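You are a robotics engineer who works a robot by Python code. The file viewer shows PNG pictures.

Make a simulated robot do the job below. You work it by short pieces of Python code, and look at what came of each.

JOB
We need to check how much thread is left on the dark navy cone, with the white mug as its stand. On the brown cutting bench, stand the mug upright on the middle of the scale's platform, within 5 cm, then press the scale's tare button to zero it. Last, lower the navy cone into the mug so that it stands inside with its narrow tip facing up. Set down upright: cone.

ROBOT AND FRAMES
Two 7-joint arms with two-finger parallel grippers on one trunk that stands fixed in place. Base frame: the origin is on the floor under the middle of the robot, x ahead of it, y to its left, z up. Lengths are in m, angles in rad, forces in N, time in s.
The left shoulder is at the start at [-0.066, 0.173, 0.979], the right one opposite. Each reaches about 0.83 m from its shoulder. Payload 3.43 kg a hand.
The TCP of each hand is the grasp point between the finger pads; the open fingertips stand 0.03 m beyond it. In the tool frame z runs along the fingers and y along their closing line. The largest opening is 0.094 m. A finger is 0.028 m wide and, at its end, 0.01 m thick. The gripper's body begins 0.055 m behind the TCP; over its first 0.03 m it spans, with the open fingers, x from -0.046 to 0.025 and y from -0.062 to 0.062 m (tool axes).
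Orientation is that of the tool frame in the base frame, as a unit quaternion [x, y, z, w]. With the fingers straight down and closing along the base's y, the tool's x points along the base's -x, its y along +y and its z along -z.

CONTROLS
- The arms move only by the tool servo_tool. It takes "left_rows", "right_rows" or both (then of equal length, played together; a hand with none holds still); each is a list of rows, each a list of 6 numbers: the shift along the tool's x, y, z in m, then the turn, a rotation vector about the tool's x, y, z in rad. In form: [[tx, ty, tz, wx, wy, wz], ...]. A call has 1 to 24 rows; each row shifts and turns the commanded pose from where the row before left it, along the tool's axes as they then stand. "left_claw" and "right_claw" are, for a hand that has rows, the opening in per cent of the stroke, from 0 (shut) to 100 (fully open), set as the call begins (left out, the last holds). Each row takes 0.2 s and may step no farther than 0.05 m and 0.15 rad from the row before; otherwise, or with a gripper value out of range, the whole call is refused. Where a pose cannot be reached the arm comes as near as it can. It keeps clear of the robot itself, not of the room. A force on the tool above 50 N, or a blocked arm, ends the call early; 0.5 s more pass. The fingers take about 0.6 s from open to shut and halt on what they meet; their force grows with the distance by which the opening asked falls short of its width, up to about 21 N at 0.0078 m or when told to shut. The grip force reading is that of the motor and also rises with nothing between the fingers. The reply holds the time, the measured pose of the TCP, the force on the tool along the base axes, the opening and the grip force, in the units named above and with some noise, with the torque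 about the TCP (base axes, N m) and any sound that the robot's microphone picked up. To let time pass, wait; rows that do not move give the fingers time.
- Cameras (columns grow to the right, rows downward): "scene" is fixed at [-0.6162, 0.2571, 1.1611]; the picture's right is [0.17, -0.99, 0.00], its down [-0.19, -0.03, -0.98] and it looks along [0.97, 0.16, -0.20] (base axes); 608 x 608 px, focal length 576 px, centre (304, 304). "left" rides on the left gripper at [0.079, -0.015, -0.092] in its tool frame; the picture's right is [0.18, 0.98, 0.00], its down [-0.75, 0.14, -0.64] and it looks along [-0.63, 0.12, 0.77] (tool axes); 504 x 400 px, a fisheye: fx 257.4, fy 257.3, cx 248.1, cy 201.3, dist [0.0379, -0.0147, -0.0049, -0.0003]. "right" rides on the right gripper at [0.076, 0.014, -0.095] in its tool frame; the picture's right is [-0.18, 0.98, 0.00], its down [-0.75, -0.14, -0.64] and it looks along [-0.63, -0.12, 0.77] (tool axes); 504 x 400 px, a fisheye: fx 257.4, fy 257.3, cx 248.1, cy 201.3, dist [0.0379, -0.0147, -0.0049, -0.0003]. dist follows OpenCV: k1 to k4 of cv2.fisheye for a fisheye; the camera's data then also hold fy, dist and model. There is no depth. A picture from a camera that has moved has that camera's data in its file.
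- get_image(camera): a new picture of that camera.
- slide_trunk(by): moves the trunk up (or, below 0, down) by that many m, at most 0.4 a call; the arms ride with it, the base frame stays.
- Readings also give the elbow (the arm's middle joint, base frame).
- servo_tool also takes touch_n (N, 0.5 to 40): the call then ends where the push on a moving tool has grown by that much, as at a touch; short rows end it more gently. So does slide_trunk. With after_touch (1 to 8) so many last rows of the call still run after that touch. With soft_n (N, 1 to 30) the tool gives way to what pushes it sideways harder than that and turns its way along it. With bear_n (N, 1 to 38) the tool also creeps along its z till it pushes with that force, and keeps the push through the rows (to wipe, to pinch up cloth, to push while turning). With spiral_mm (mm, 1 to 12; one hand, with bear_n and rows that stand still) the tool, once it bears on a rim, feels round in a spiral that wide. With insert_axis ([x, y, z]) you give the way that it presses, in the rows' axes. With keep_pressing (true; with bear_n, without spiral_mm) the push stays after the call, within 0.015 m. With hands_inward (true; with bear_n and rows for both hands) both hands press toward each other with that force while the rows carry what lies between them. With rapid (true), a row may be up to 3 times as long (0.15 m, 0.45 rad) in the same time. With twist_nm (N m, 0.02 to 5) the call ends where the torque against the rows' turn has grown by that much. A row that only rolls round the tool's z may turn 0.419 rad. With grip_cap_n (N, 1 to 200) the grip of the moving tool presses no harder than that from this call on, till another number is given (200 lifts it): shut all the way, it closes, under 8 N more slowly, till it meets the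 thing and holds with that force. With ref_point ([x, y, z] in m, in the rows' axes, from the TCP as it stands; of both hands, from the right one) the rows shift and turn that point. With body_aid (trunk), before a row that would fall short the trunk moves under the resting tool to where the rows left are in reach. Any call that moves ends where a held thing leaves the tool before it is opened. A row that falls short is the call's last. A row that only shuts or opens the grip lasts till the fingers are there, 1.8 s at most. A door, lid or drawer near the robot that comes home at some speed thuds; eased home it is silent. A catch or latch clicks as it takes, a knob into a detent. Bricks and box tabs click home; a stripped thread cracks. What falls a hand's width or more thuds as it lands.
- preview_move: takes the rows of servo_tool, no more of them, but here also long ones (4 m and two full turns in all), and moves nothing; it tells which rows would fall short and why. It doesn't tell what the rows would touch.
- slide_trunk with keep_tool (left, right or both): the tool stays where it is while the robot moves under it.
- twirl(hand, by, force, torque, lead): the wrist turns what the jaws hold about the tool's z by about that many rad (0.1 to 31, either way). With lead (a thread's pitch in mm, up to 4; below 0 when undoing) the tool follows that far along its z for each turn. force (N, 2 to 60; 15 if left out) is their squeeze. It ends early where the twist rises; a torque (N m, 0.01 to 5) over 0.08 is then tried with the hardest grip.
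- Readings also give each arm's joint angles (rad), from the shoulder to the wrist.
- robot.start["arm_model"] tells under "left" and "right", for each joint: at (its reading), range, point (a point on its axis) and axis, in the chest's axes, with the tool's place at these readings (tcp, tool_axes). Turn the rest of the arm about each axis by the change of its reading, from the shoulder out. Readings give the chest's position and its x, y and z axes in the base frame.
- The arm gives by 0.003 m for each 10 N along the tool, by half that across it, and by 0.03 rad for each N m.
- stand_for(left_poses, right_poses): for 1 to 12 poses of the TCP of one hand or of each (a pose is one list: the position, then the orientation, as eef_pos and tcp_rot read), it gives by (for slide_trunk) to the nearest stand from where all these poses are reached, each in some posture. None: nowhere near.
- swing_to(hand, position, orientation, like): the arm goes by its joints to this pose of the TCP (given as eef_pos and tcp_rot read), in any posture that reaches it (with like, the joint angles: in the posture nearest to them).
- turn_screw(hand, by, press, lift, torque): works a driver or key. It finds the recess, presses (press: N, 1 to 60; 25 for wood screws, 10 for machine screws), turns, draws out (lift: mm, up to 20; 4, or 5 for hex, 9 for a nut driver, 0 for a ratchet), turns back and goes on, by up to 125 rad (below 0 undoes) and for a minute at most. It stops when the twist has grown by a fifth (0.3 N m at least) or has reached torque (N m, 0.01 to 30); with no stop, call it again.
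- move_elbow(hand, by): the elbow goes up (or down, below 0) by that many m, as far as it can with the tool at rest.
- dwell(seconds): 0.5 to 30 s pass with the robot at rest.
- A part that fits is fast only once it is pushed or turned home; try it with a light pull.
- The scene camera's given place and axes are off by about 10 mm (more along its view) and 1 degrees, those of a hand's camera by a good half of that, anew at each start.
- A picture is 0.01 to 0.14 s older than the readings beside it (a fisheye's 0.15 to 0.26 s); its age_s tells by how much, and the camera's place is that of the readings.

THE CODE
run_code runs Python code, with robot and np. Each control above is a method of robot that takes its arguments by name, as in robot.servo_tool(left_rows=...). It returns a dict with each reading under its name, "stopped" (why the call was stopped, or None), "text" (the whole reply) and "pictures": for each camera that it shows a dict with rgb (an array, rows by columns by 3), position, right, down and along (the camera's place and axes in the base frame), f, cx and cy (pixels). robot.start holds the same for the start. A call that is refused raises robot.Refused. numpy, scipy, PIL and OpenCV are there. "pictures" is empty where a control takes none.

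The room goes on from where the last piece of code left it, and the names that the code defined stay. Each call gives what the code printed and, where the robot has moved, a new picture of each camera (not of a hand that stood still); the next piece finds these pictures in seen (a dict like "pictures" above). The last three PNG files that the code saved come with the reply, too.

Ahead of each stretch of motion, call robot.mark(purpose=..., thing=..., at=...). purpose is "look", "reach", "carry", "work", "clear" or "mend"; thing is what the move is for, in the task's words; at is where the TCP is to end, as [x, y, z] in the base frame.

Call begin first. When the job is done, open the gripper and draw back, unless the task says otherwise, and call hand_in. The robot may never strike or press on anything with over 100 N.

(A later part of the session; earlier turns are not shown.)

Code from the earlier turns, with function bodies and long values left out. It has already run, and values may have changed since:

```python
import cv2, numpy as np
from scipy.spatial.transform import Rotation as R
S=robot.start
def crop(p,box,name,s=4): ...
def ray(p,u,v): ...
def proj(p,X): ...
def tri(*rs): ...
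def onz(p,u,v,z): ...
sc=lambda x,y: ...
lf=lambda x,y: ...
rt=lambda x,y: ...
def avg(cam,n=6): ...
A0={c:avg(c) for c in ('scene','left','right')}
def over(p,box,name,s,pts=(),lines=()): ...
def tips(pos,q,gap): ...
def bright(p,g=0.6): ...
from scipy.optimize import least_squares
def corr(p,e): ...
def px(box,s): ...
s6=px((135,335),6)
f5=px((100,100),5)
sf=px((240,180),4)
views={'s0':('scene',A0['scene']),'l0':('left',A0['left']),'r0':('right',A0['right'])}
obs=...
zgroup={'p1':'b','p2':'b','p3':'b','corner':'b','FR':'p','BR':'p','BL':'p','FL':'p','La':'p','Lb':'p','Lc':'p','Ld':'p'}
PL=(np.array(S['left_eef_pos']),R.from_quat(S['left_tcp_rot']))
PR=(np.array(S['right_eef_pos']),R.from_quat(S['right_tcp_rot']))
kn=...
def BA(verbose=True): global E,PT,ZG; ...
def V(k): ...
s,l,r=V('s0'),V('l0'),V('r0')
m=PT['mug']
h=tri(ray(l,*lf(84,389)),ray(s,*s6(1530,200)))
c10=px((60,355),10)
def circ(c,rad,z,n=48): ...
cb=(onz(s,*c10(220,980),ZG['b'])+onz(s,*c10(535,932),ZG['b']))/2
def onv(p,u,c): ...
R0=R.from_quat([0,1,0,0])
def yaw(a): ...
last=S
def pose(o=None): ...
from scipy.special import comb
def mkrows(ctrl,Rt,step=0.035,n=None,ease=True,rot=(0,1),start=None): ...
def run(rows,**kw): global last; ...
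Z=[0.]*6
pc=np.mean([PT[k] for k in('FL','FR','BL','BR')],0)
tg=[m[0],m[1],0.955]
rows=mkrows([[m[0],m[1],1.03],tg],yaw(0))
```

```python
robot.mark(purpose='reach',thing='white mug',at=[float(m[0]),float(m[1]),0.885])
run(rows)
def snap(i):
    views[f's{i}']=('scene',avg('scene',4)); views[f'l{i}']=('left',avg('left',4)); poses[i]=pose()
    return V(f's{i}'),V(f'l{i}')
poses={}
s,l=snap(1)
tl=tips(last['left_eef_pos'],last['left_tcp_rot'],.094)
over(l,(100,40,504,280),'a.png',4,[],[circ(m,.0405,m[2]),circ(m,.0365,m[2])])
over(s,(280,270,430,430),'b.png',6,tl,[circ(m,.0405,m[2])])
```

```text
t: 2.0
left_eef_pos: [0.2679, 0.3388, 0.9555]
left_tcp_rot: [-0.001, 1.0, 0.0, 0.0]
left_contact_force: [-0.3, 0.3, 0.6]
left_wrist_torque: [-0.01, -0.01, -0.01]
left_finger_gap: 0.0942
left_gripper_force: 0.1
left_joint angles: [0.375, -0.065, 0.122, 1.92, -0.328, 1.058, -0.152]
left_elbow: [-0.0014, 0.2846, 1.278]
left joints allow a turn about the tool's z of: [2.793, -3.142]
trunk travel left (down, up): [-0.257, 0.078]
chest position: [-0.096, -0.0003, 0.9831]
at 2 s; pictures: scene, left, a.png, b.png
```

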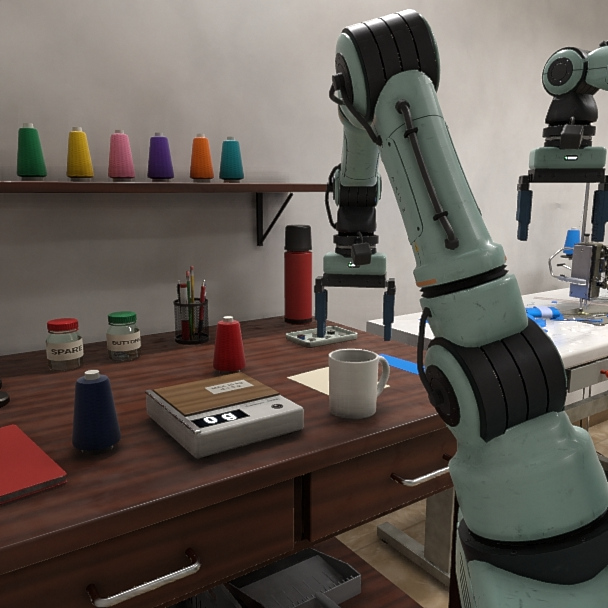

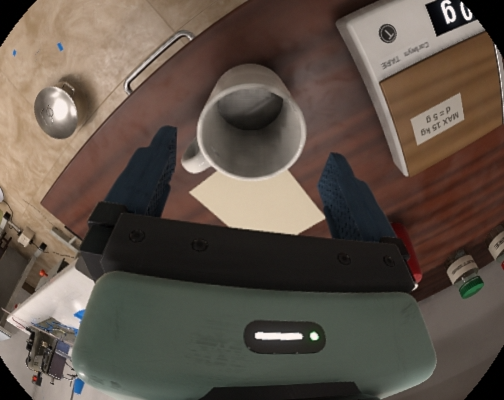

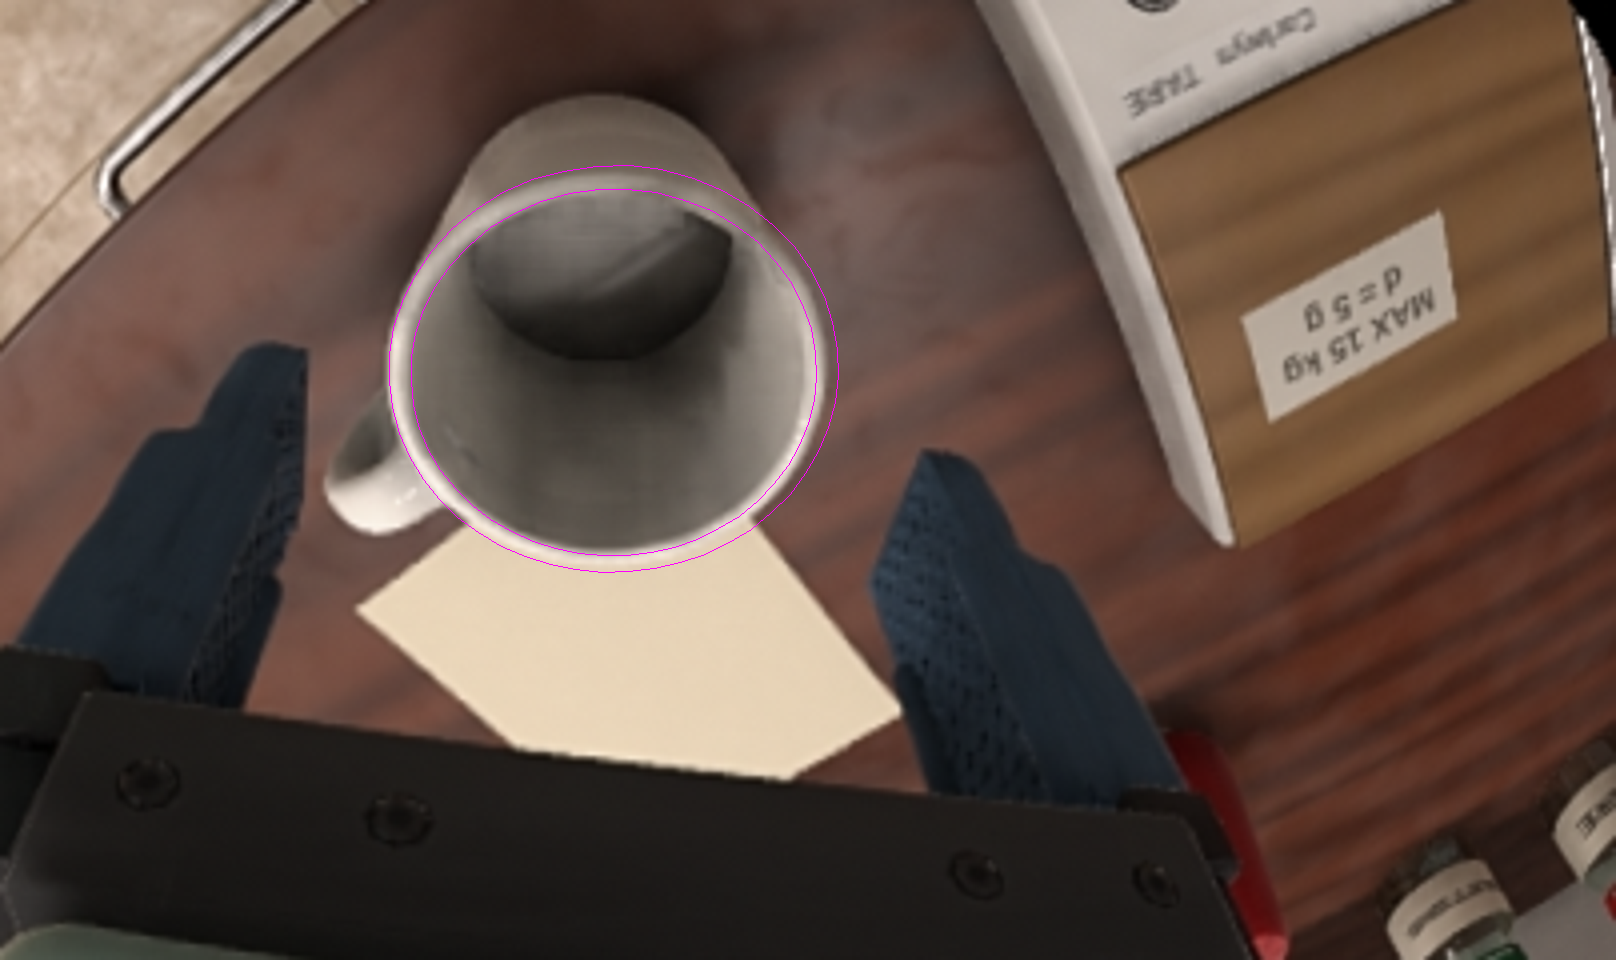

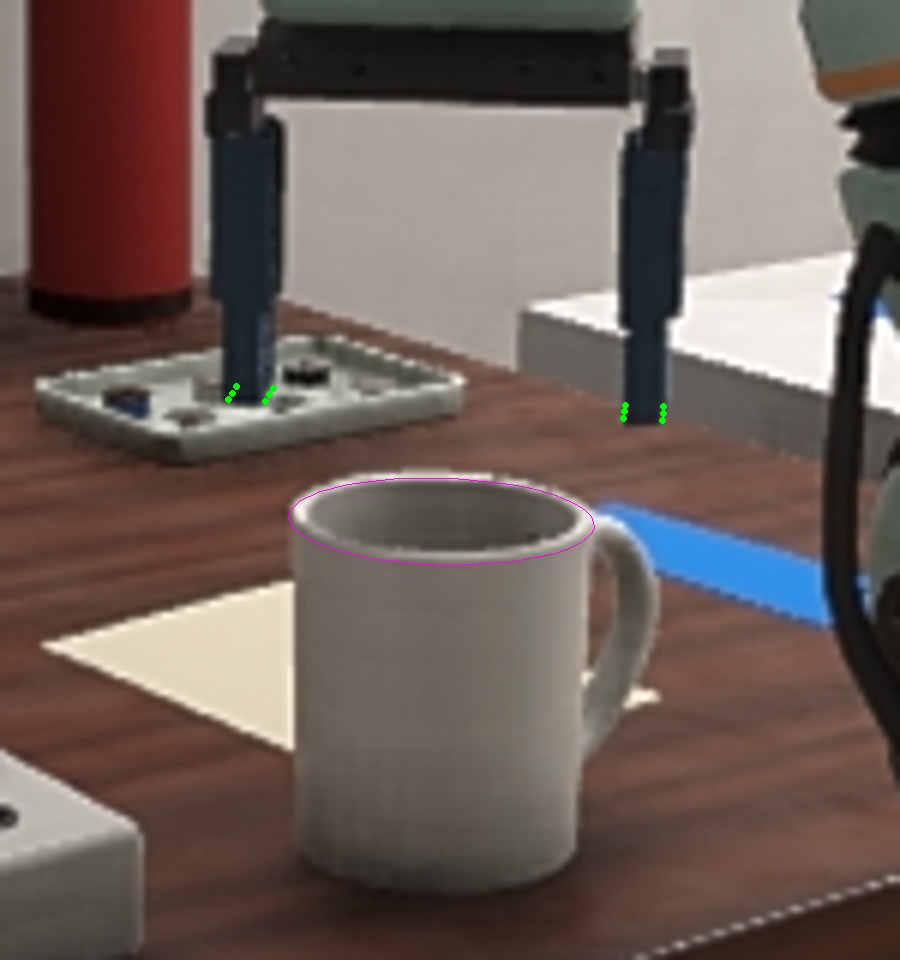

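```python
a4=px((100,40),4); b6=px((280,270),6)
obs+=[('l1','p3',a4(354,609)),('l1','FR',a4(1121,172)),('l1','BR',a4(1238,549)),('l1','La',a4(1241,320)),('l1','Lb',a4(1269,423)),('l1','Lc',a4(1458,317)),('l1','Ld',a4(1440,209)),('l1','mug',a4(612,381)),('l1','btn',(387.5,33)),('s0','btn',s6(853,426))]
kn+=[('s1',poses[1],(1,.052,.03),b6(241,405)),('s1',poses[1],(1,-.052,.03),b6(643,424))]
BA()
m=PT['mug'].copy()
over(V('l1'),(330,0,504,100),'a.png',8,[PT['btn']])
run(mkrows([[m[0],m[1],0.885]],yaw(0),step=0.025))
run([Z],left_claw=0)
```

```text
{'scene': array([ 0.0031,  0.0054, -0.0062, -0.0005, -0.0182, -0.0087]), 'left': array([-0.0031,  0.0123, -0.0151,  0.0096,  0.0053,  0.0066]), 'right': array([ 0.0004, -0.0014,  0.0105, -0.0027,  0.0012,  0.0059])} {'b': np.float64(0.7994058467501887), 'p': np.float64(0.8437339867170927)} 0.013082897335943615 1.6841749617710702e-05
BL [0.1858 0.6478 0.8437]
BR [0.2982 0.536  0.8435]
FL [0.0958 0.5571 0.8437]
FR [0.2095 0.4472 0.8435]
La [0.2334 0.4957 0.8438]
Lb [0.2581 0.5205 0.8439]
Lc [0.2074 0.5703 0.8439]
Ld [0.1826 0.5461 0.8437]
btn [0.1632 0.4398 0.8402]
corner [0.4693 0.0204 0.7994]
mug [0.2669 0.3385 0.8925]
p1 [0.4144 0.481  0.7993]
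p2 [0.5071 0.4042 0.7994]
p3 [0.4021 0.2813 0.7995]
[(('s0', 'Lb'), array([-1.7,  0.6])), (('l0', 'Lb'), array([-1.4, -0.2])), (('l1', 'BR'), array([2.2, 0.9]))]
[ 2.7 -0.5 -1.4 -0.3 -1.4 -1.1  0.2 -0.6  0.2 -0.1 -0.2  0.2 -0.3  0.3
  1.1 -2.  -0.7 -1.5  0.3  0.3 -1.3  0.7  0.8 -1.1 -0.9 -0.8]
t: 3.2
left_eef_pos: [0.2663, 0.3395, 0.8837]
left_tcp_rot: [0.0, 1.0, 0.0, 0.0]
left_contact_force: [-0.3, 0.2, 0.4]
left_wrist_torque: [-0.04, 0.0, 0.0]
left_finger_gap: 0.0942
left_gripper_force: 0.1
left_joint angles: [0.396, 0.04, 0.089, 2.03, -0.382, 0.841, -0.112]
left_elbow: [0.027, 0.2971, 1.2634]
left joints allow a turn about the tool's z of: [2.793, -3.142]
trunk travel left (down, up): [-0.257, 0.078]
chest position: [-0.0959, -0.0002, 0.9831]
t: 4.2
left_eef_pos: [0.2661, 0.3399, 0.8839]
left_tcp_rot: [-0.001, 1.0, -0.001, 0.0]
left_contact_force: [0.5, 0.2, 0.1]
left_mean force: [0.15, 0.38, 0.38]
left_wrist_torque: [-0.03, -0.02, 0.01]
left_finger_gap: 0.0803
left_gripper_force: 20.9
left_joint angles: [0.398, 0.04, 0.089, 2.028, -0.379, 0.841, -0.117]
left_elbow: [0.027, 0.2971, 1.2634]
left joints allow a turn about the tool's z of: [2.793, -3.142]
trunk travel left (down, up): [-0.257, 0.078]
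chest position: [-0.096, -0.0003, 0.9831]
at 4 s; pictures: scene, left, a.png
```

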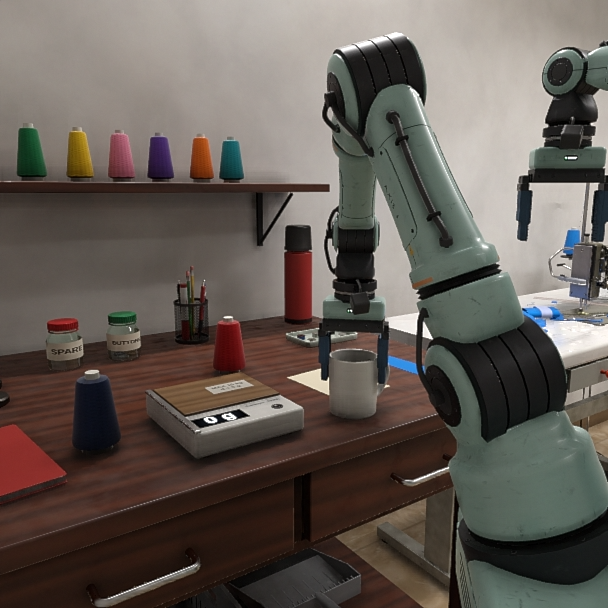

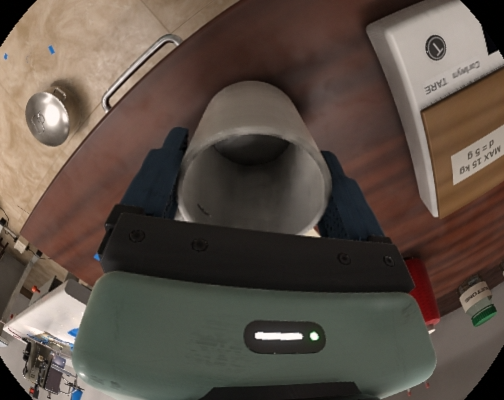

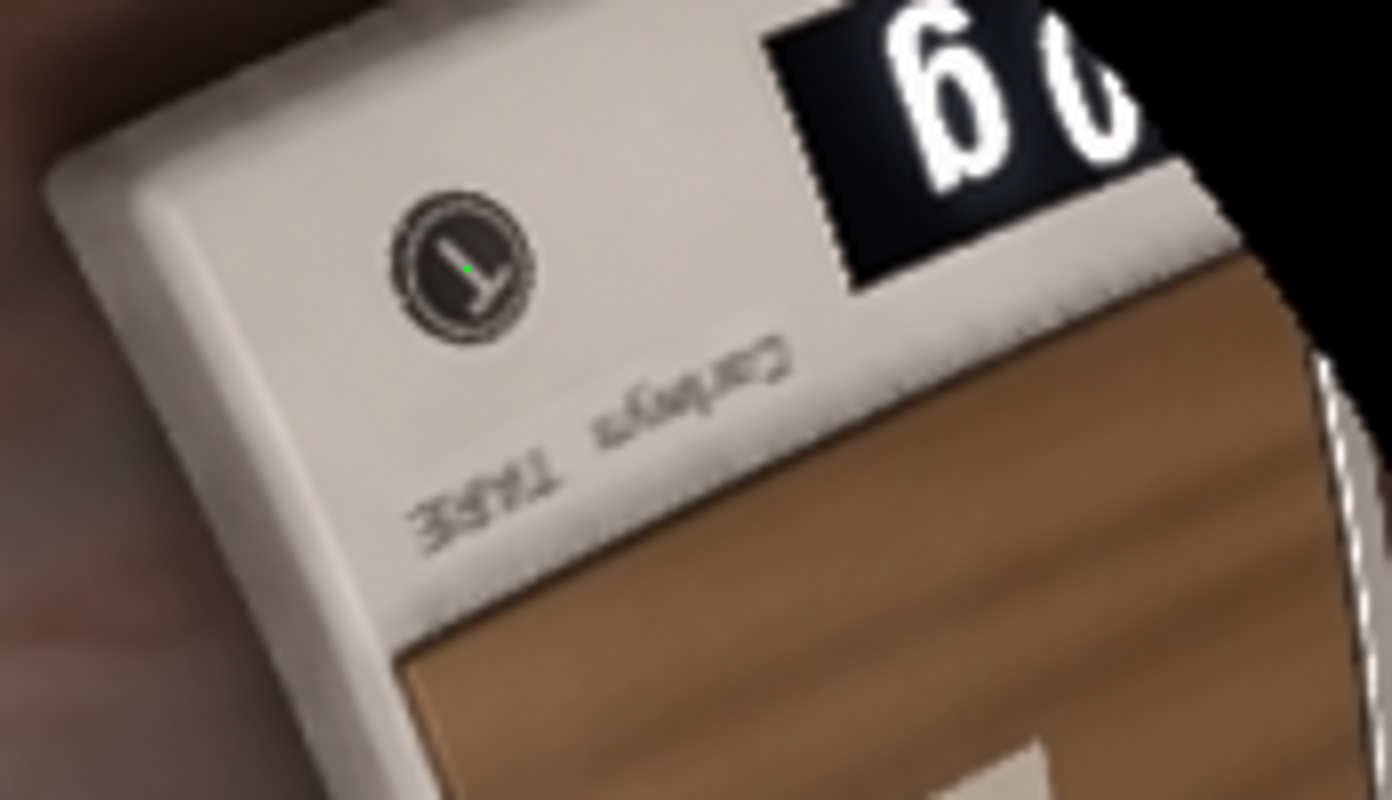

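```python
snap(2)
pc=np.mean([PT[k] for k in('FL','FR','BL','BR')],0);print(pc)
rows=mkrows([[.266,.34,1.0],[pc[0],pc[1],1.0],[pc[0],pc[1],.939]],yaw(45),step=0.035,rot=(.1,.92))
pv=robot.preview_move(left_rows=rows)['text'];print(pv,len(rows))
if 'every row' in pv:
    robot.mark(purpose='carry',thing='white mug',at=[float(pc[0]),float(pc[1]),0.928])
    run(rows)
    s,l=snap(3)
    over(s,(135,280,335,465),'a.png',5,[pc],[circ(pc,.04,pc[2])])
    over(V('l2'),(344,0,504,230),'b.png',5,[PT[k] for k in('btn','FR','BR','La','Lb')])
```

```text
[0.19730883 0.54701976 0.84363646]
every row is in reach 11
t: 6.9
left_eef_pos: [0.1965, 0.544, 0.939]
left_tcp_rot: [-0.382, 0.924, -0.001, 0.0]
left_contact_force: [1.0, 0.9, -1.8]
left_wrist_torque: [-0.06, 0.02, 0.0]
left_finger_gap: 0.0803
left_gripper_force: 20.8
left_joint angles: [0.667, 0.089, -0.227, 1.595, -0.077, 1.086, -0.108]
left_elbow: [0.0235, 0.3266, 1.2502]
left joints allow a turn about the tool's z of: [2.793, -3.142]
trunk travel left (down, up): [-0.257, 0.078]
chest position: [-0.096, -0.0001, 0.9831]
at 7 s; pictures: scene, left, a.png, b.png
```

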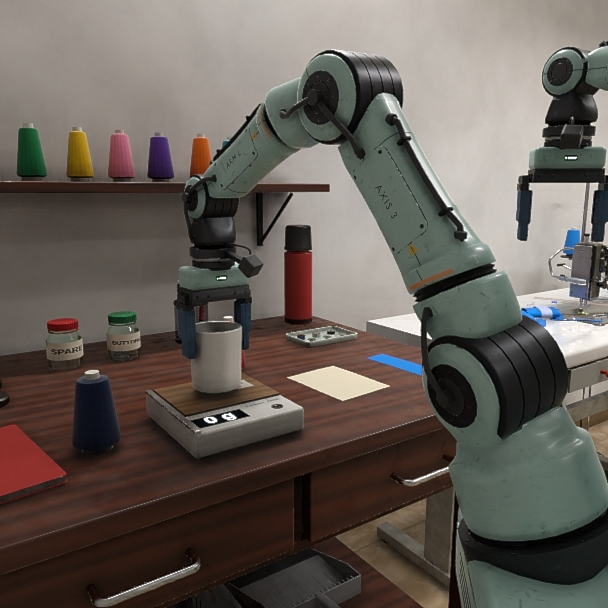

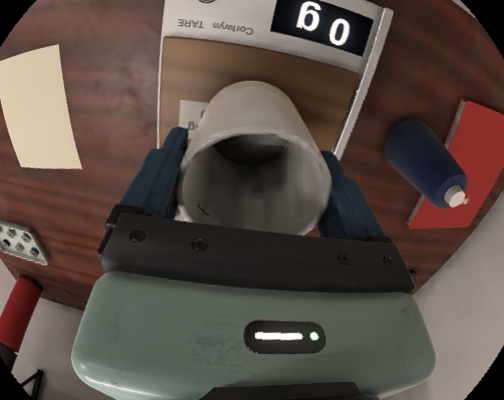

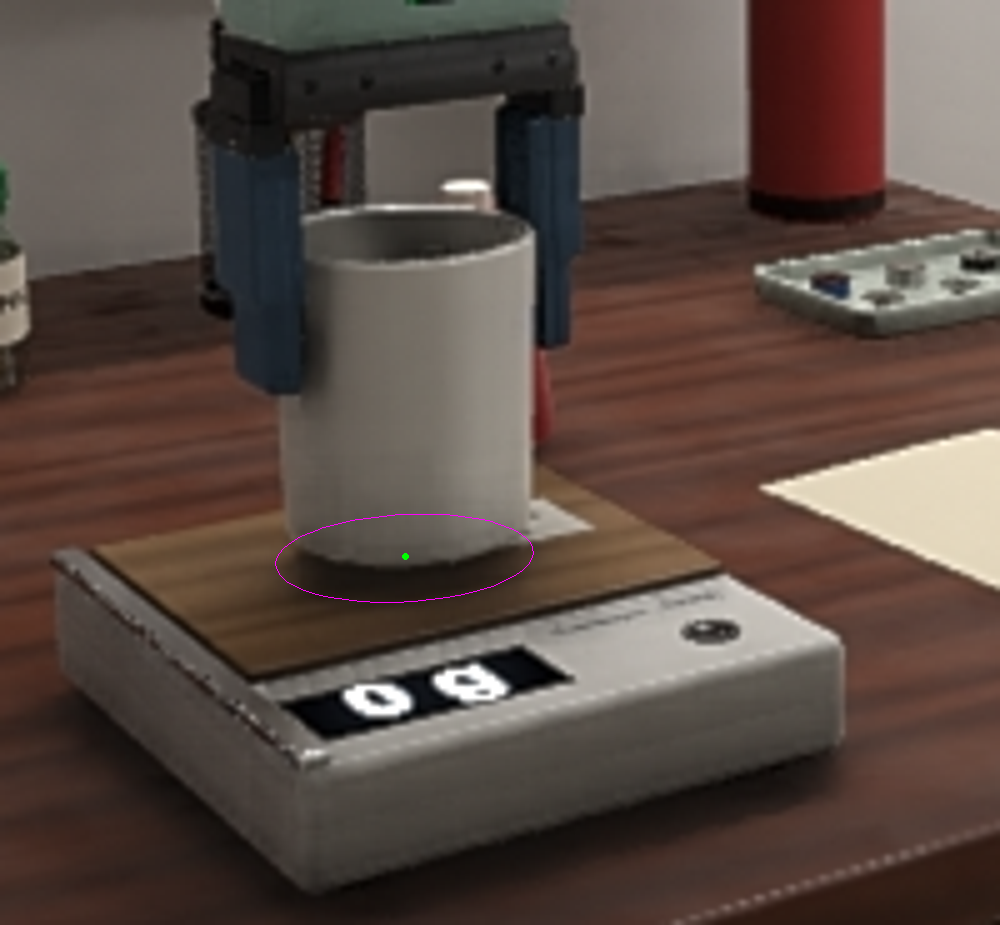

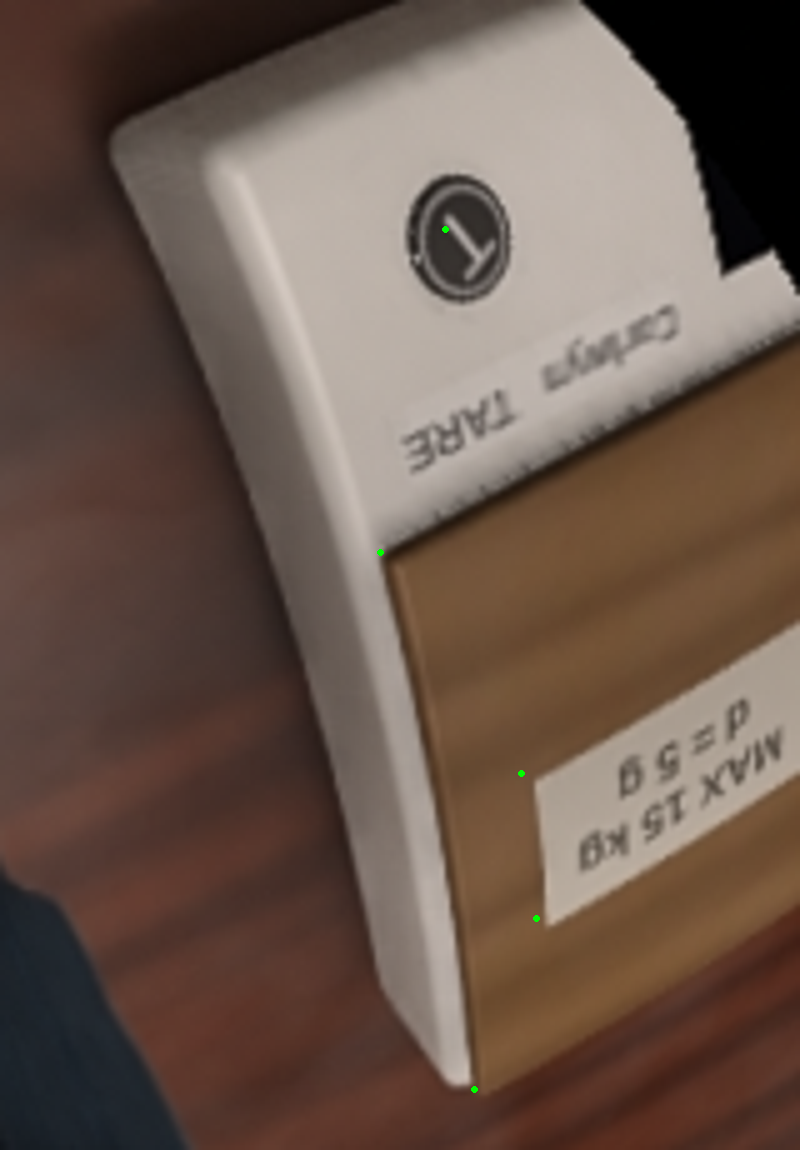

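```python
print(robot.get_image(camera='left')['text'])
run([[0,0,.005,0,0,0],[0,0,.003,0,0,0]]+[[0,0,.0015,0,0,0]]*6,touch_n=2.0)
s,l=snap(4)
over(s,(135,280,335,465),'a.png',5,[pc],[circ(pc,.04,pc[2])])
over(V('l3'),(0,0,260,190),'b.png',5,[PT[k] for k in('btn','FR','BR','La','Lb','p1','p2','p3')])
over(bright(V('l3'),.8),(254,0,504,240),'c.png',5,[PT[k] for k in('FL','BL')])
```

```text
taken
t: 8.4
left_eef_pos: [0.1977, 0.5448, 0.9305]
left_tcp_rot: [-0.382, 0.924, -0.001, 0.0]
left_contact_force: [0.7, -1.4, -2.5]
left_wrist_torque: [0.02, 0.02, -0.02]
left_finger_gap: 0.0803
left_gripper_force: 21.1
left_joint angles: [0.668, 0.101, -0.229, 1.607, -0.073, 1.063, -0.112]
left_elbow: [0.0236, 0.3257, 1.2522]
left joints allow a turn about the tool's z of: [2.793, -3.142]
trunk travel left (down, up): [-0.257, 0.078]
chest position: [-0.096, -0.0002, 0.983]
stopped in row 5 (left hand): the force on the tool changed by as much as was asked; the commanded pose now lies on the row's line, as far along as the tool got
at 8 s; pictures: scene, left, a.png, b.png, c.png
```

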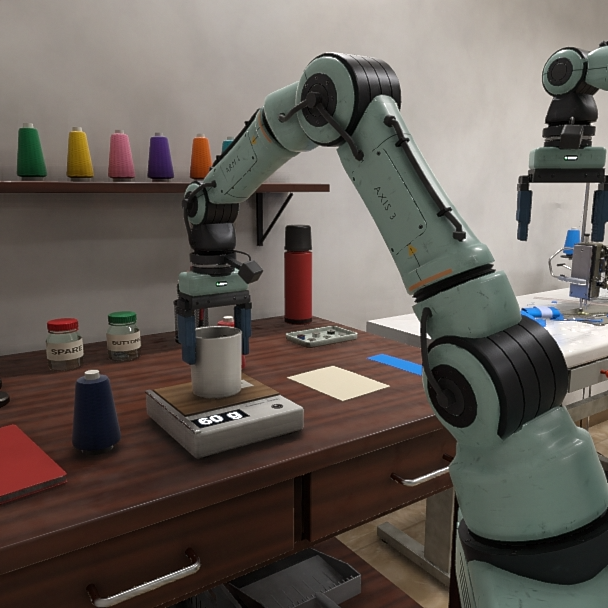

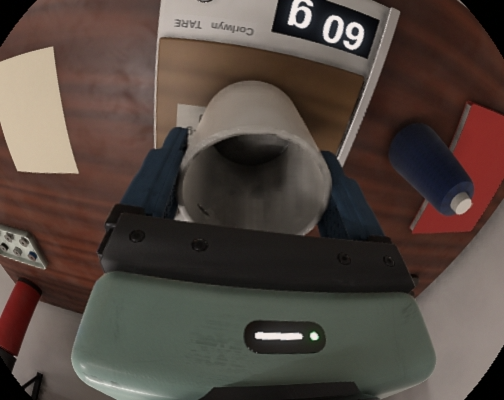

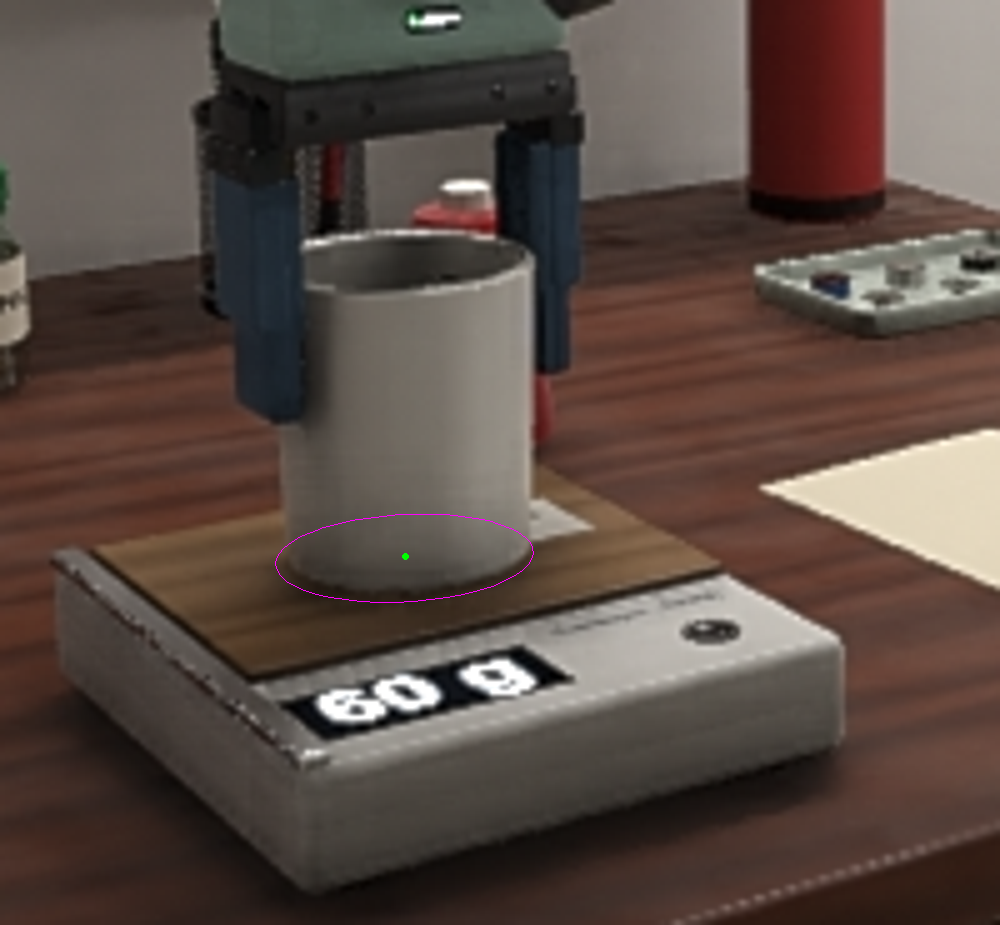

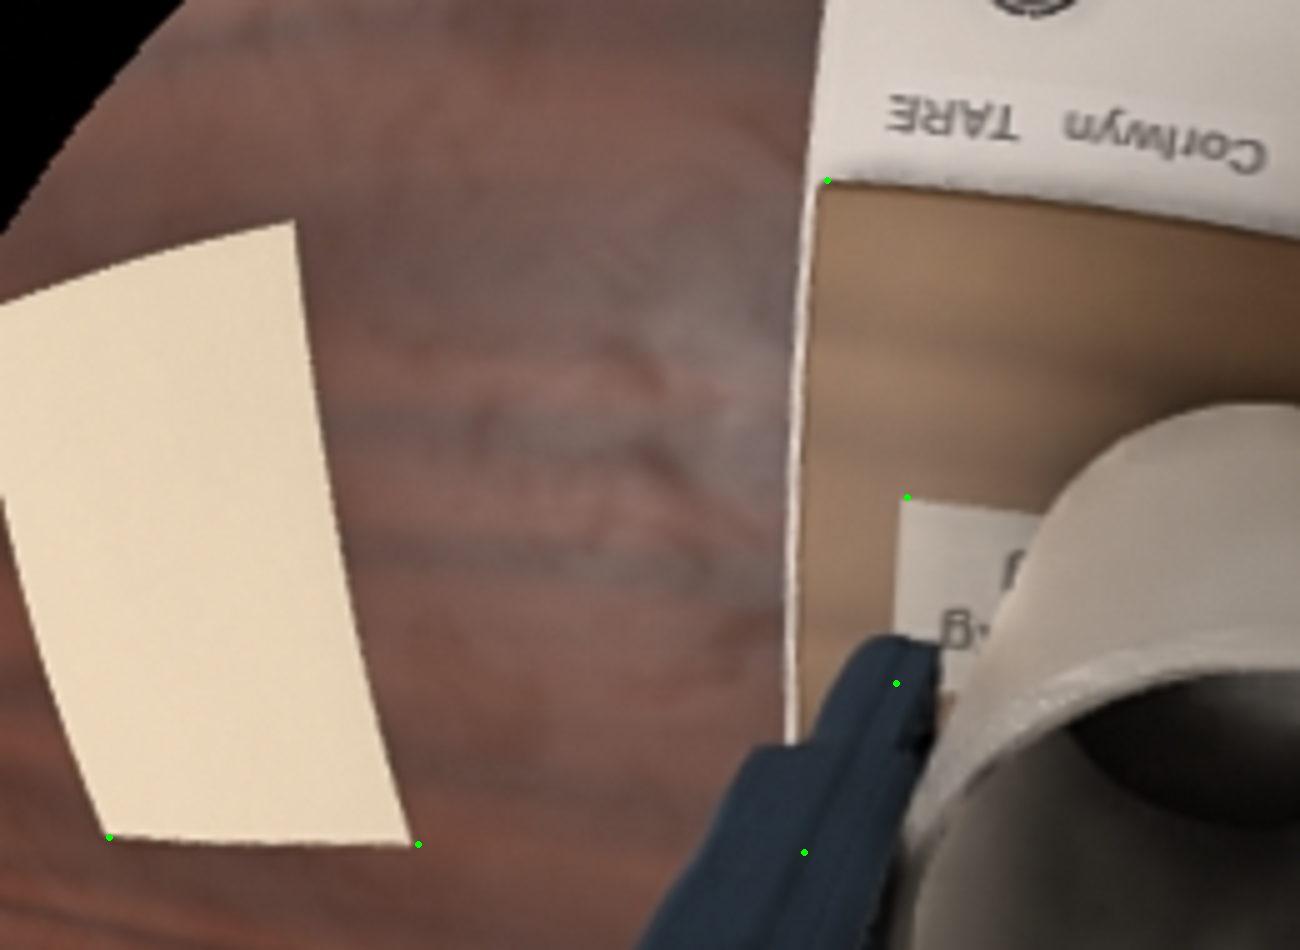

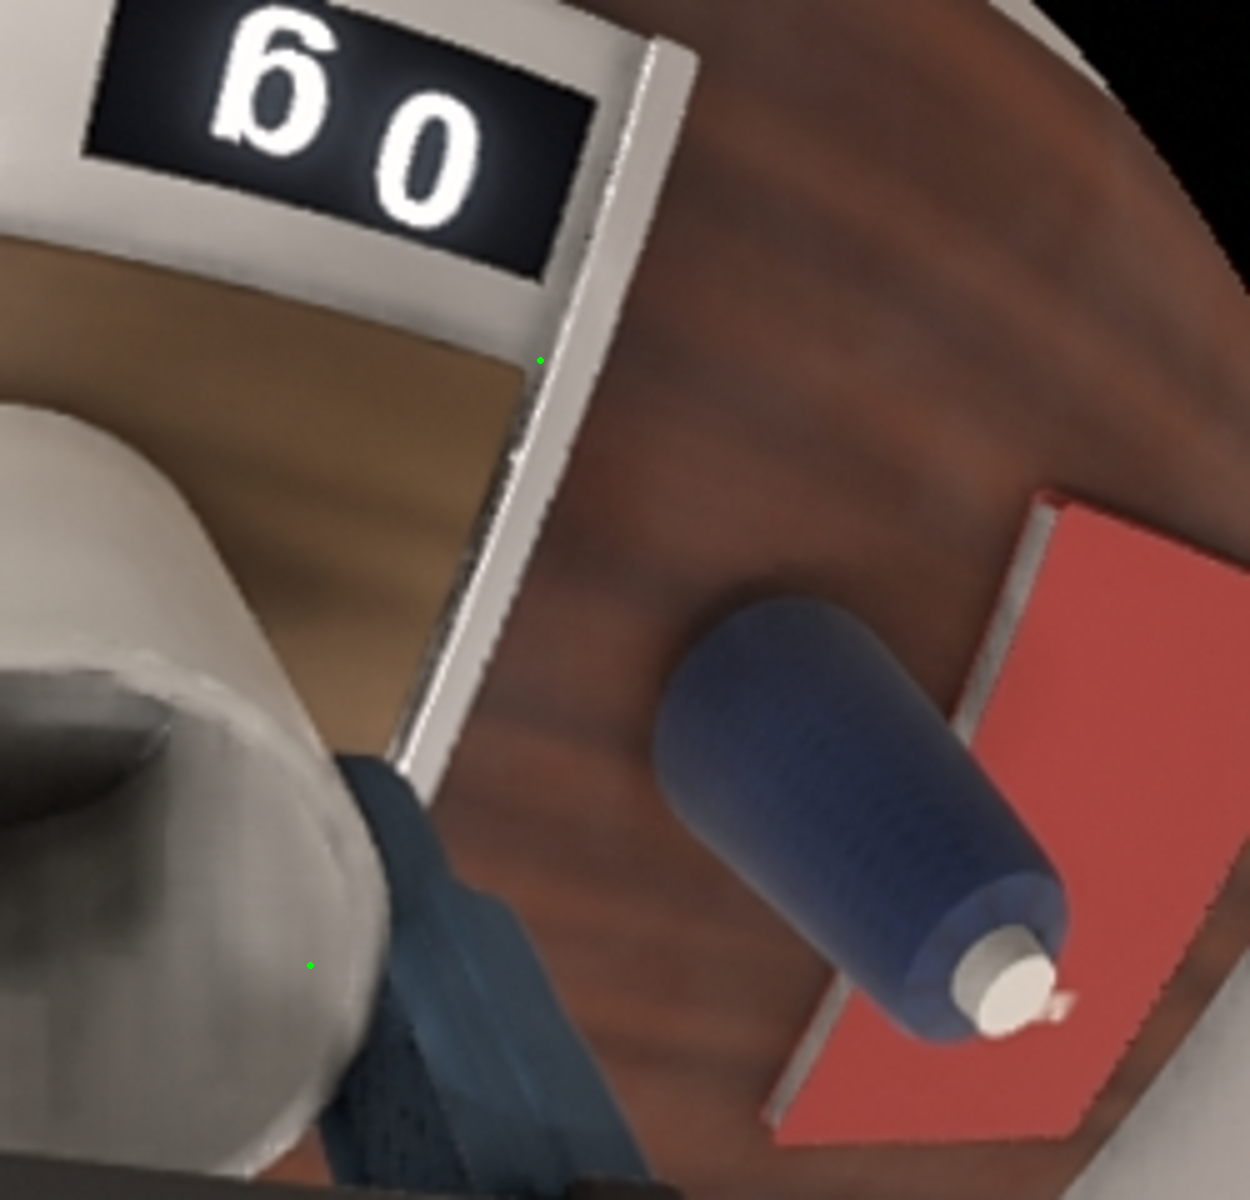

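```python
b5=px((0,0),5); c5=px((254,0),5); d5=px((344,0),5)
obs+=[('l3','p1',b5(413,846)),('l3','p2',b5(107,837)),('l3','La',b5(901,498)),('l3','FR',b5(820,187)),('l3','FL',c5(526,371)),('l3','tip',c5(1016,992)),('s0','tip',c10(319,170)),
('l2','btn',d5(461,238)),('l2','La',d5(534,781)),('l2','Lb',d5(548,928)),('l3','D1',c5(82,155)),('l1','D1',px((330,0),8)(853,295)),('l2','D1',d5(721,277)),('s0','D1',s6(628,445)),('l3','D2',c5(599,100)),('s0','D2',s6(388,559))]
BA()
mugp=np.array(last['left_eef_pos'])
robot.mark(purpose='clear',thing='white mug',at=[float(mugp[0]),float(mugp[1]),0.997])
run([Z,Z]+mkrows([[mugp[0],mugp[1],.997]],pose()[1],step=.03),left_claw=100)
s,l=snap(5)
zr=m[2]+(0.9305-0.8839)
over(l,(100,0,404,240),'a.png',5,[PT['btn']],[circ(mugp,.04,zr),circ(mugp,.036,zr)])
over(s,(135,280,335,465),'b.png',5,[PT['btn']],[circ(mugp,.04,zr)])
```

```text
{'scene': array([-0.0002,  0.0053, -0.0028, -0.0002, -0.0142, -0.0082]), 'left': array([-0.0029,  0.0115, -0.0143,  0.0061,  0.0029,  0.0088]), 'right': array([ 0.0005, -0.0014,  0.0106, -0.003 ,  0.0001,  0.007 ])} {'b': np.float64(0.7999142355617808), 'p': np.float64(0.8441674690772445)} 0.013069568704905858 9.766539185580889e-06
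BL [0.1877 0.6471 0.8442]
BR [0.2992 0.5353 0.844 ]
D1 [0.1443 0.4924 0.8406]
D2 [0.0664 0.5236 0.8408]
FL [0.0997 0.5578 0.844 ]
FR [0.2107 0.4473 0.8439]
La [0.2343 0.4954 0.8445]
Lb [0.2593 0.5204 0.8445]
Lc [0.2089 0.5694 0.8443]
Ld [0.184  0.5455 0.8441]
btn [0.1643 0.4404 0.8414]
corner [0.4689 0.0202 0.7999]
mug [0.2673 0.3385 0.8922]
p1 [0.4153 0.48   0.7999]
p2 [0.5072 0.4031 0.7999]
p3 [0.4023 0.281  0.8   ]
tip [0.0656 0.6753 0.9095]
[(('s0', 'mug'), array([-0.1,  2. ])), (('s0', 'Lb'), array([-2.2,  0.4])), (('l0', 'Lc'), array([-1.5, -0.2])), (('l1', 'FR'), array([2.1, 0.9])), (('l1', 'BR'), array([2.7, 1.5])), (('l1', 'La'), array([1.4, 0.1])), (('l1', 'Lb'), array([1.3, 1.4])), (('l1', 'Ld'), array([1.7, 1. ])), (('l1', 'btn'), array([3.2, 0.9])), (('l2', 'La'), array([-2.6, -1.2])), (('l2', 'Lb'), array([-2.4, -1.1])), (('l1', 'D1'), array([2.4, 0.9])), (('l2', 'D1'), array([-1.8, -1.8]))]
[ 2.5 -0.3 -0.7 -0.3 -0.8 -1.   0.2 -0.4  0.2 -0.  -0.2  0.1 -0.2  0.2
  0.4 -2.  -1.  -1.5  0.9  0.2 -0.6  0.6  0.5 -0.6 -0.8 -0.3]
t: 10.2
left_eef_pos: [0.1985, 0.5445, 0.9988]
left_tcp_rot: [-0.382, 0.924, -0.001, 0.0]
left_contact_force: [1.2, -0.2, 0.5]
left_wrist_torque: [0.0, -0.02, 0.0]
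left_finger_gap: 0.0941
left_gripper_force: 0.0
left_joint angles: [0.644, 0.037, -0.22, 1.471, -0.094, 1.265, -0.094]
left_elbow: [0.0114, 0.3145, 1.2596]
left joints allow a turn about the tool's z of: [2.793, -2.967]
trunk travel left (down, up): [-0.257, 0.078]
chest position: [-0.0961, -0.0004, 0.983]
at 10 s; pictures: scene, left, a.png, b.png
```

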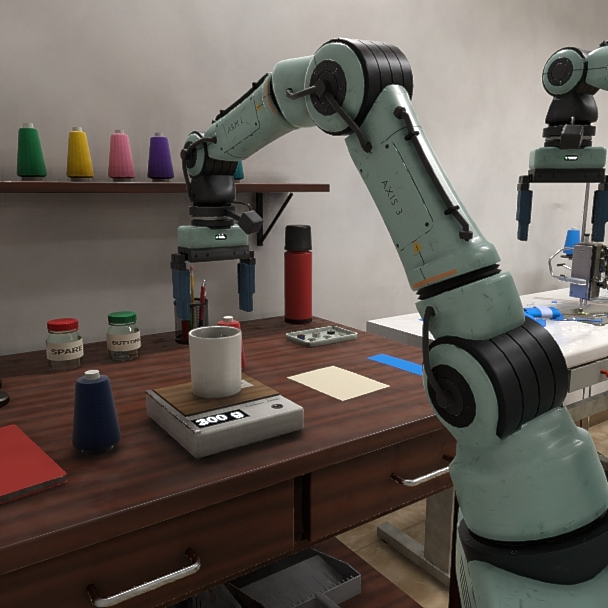

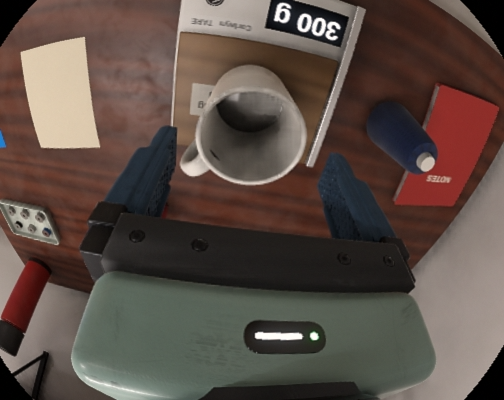

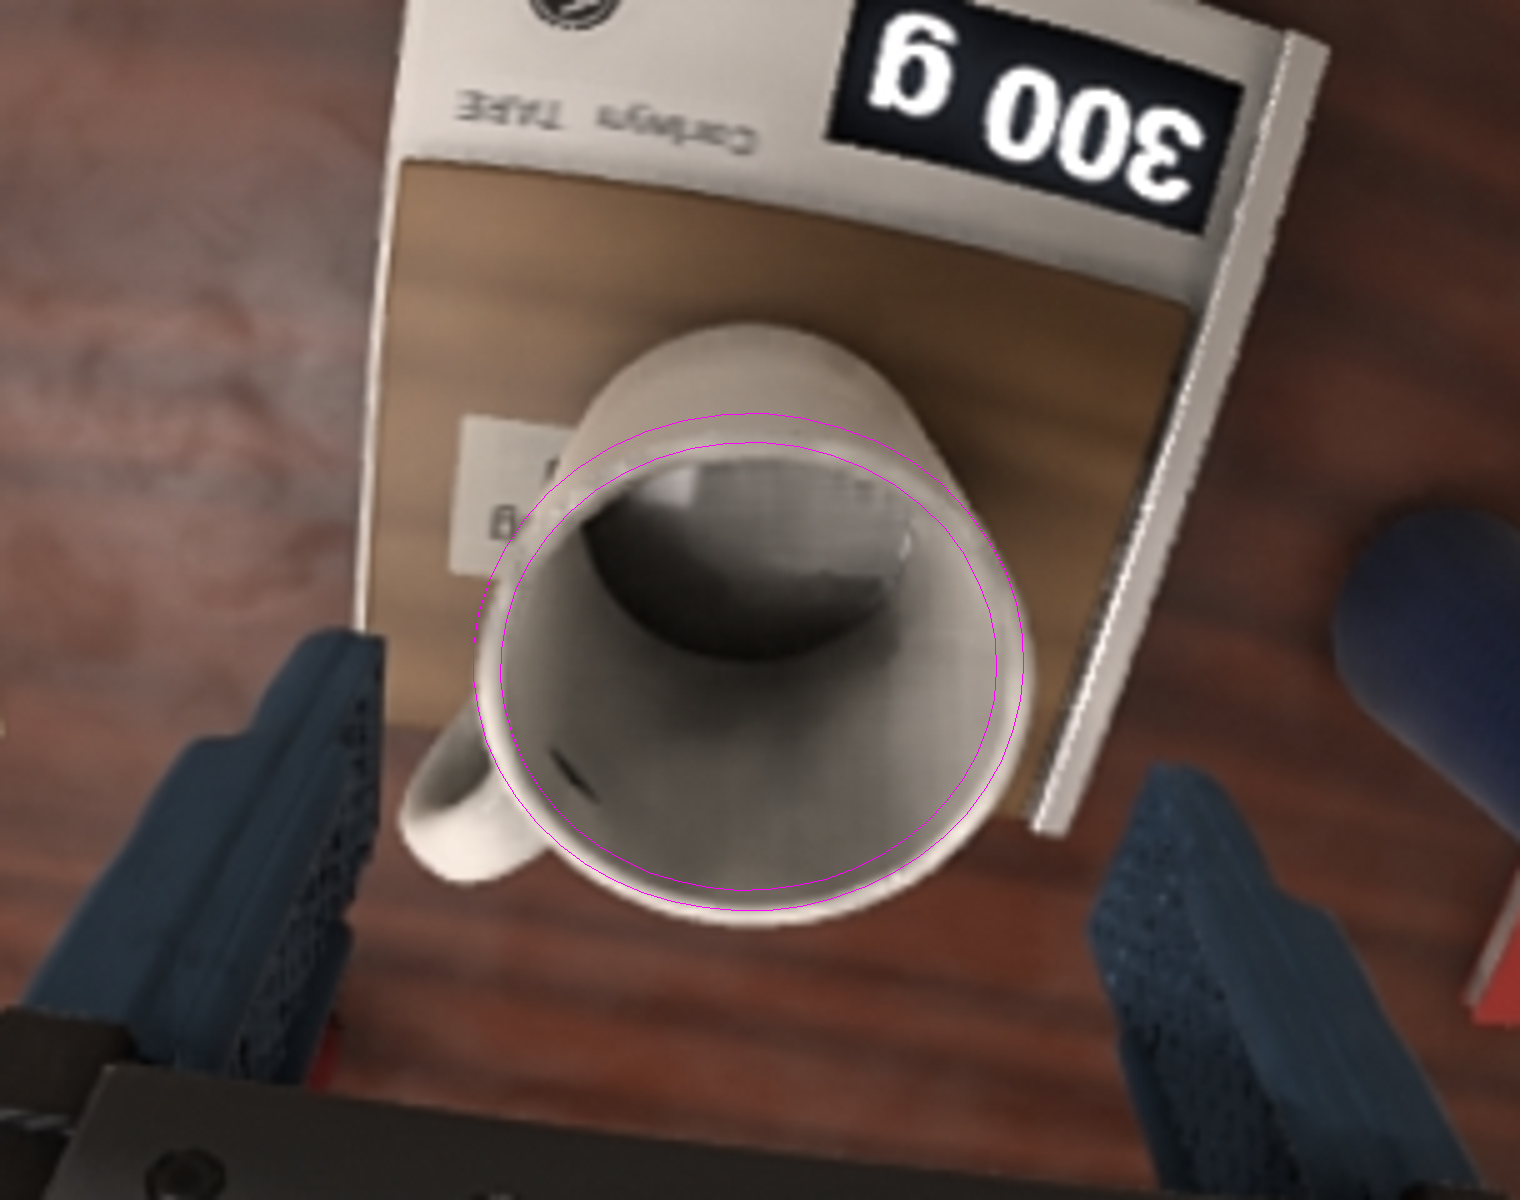

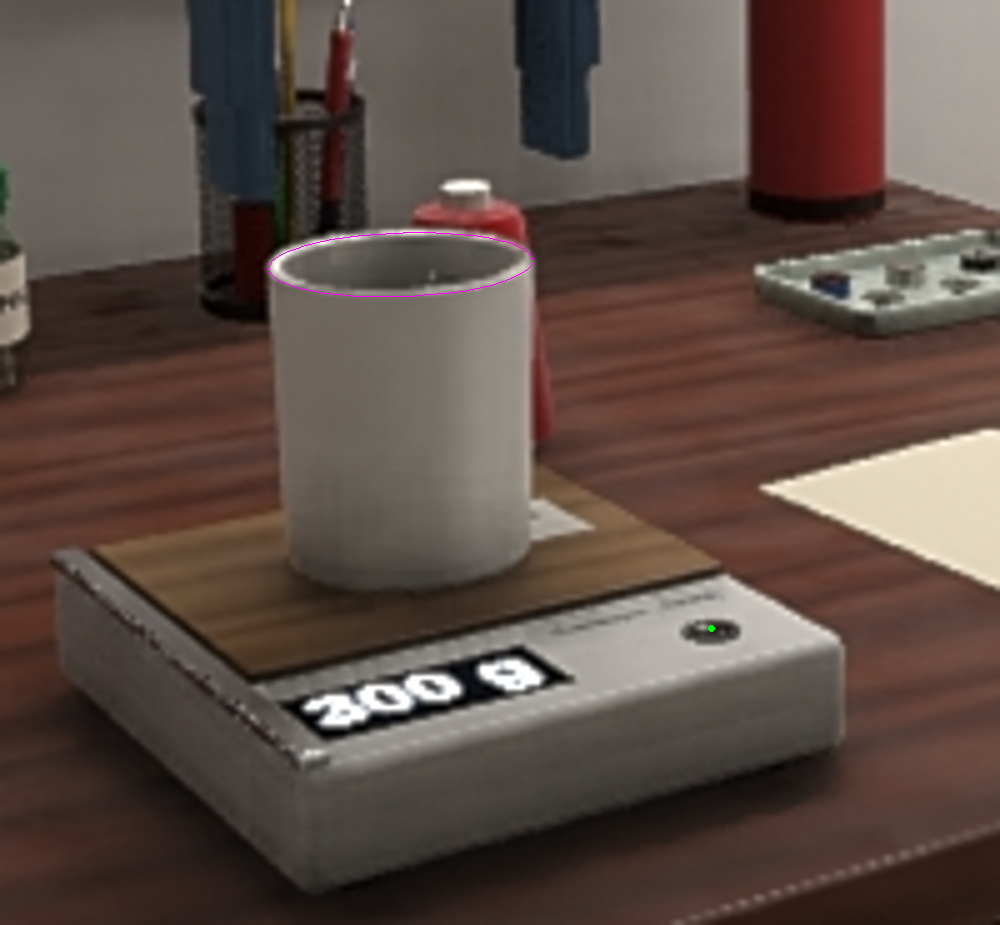

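```python
b=PT['btn'].copy()
rows=mkrows([[b[0],b[1],1.003],[b[0]-.004,b[1]-.004,1.0],[b[0],b[1],.884]],yaw(45),step=.035)
pv=robot.preview_move(left_rows=rows)['text'];print(pv,mkrows.path.round(3))
if 'every row' in pv:
    robot.mark(purpose='reach',thing="scale's tare button",at=[float(b[0]),float(b[1]),0.872])
    run(rows,left_claw=0)
    s,l=snap(6)
    over(l,(150,60,404,240),'a.png',5,[PT['btn']])
    over(s,(135,280,335,465),'b.png',5,[PT['btn']]+tips(last['left_eef_pos'],last['left_tcp_rot'],0))
```

```text
every row is in reach [[0.194 0.531 0.999]
 [0.187 0.508 1.   ]
 [0.177 0.479 0.998]
 [0.167 0.45  0.985]
 [0.163 0.44  0.953]
 [0.163 0.439 0.922]
 [0.164 0.44  0.898]
 [0.164 0.44  0.884]]
t: 12.1
left_eef_pos: [0.1641, 0.4407, 0.885]
left_tcp_rot: [-0.382, 0.924, 0.0, 0.002]
left_contact_force: [0.5, -0.6, 0.3]
left_wrist_torque: [0.02, 0.0, 0.02]
left_finger_gap: 0.0
left_gripper_force: 17.1
left_joint angles: [0.593, -0.096, -0.166, 2.108, -0.215, 0.777, 0.12]
left_elbow: [-0.0163, 0.2897, 1.2766]
left joints allow a turn about the tool's z of: [3.142, -2.967]
trunk travel left (down, up): [-0.257, 0.078]
chest position: [-0.096, -0.0002, 0.9831]
at 12 s; pictures: scene, left, a.png, b.png
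```

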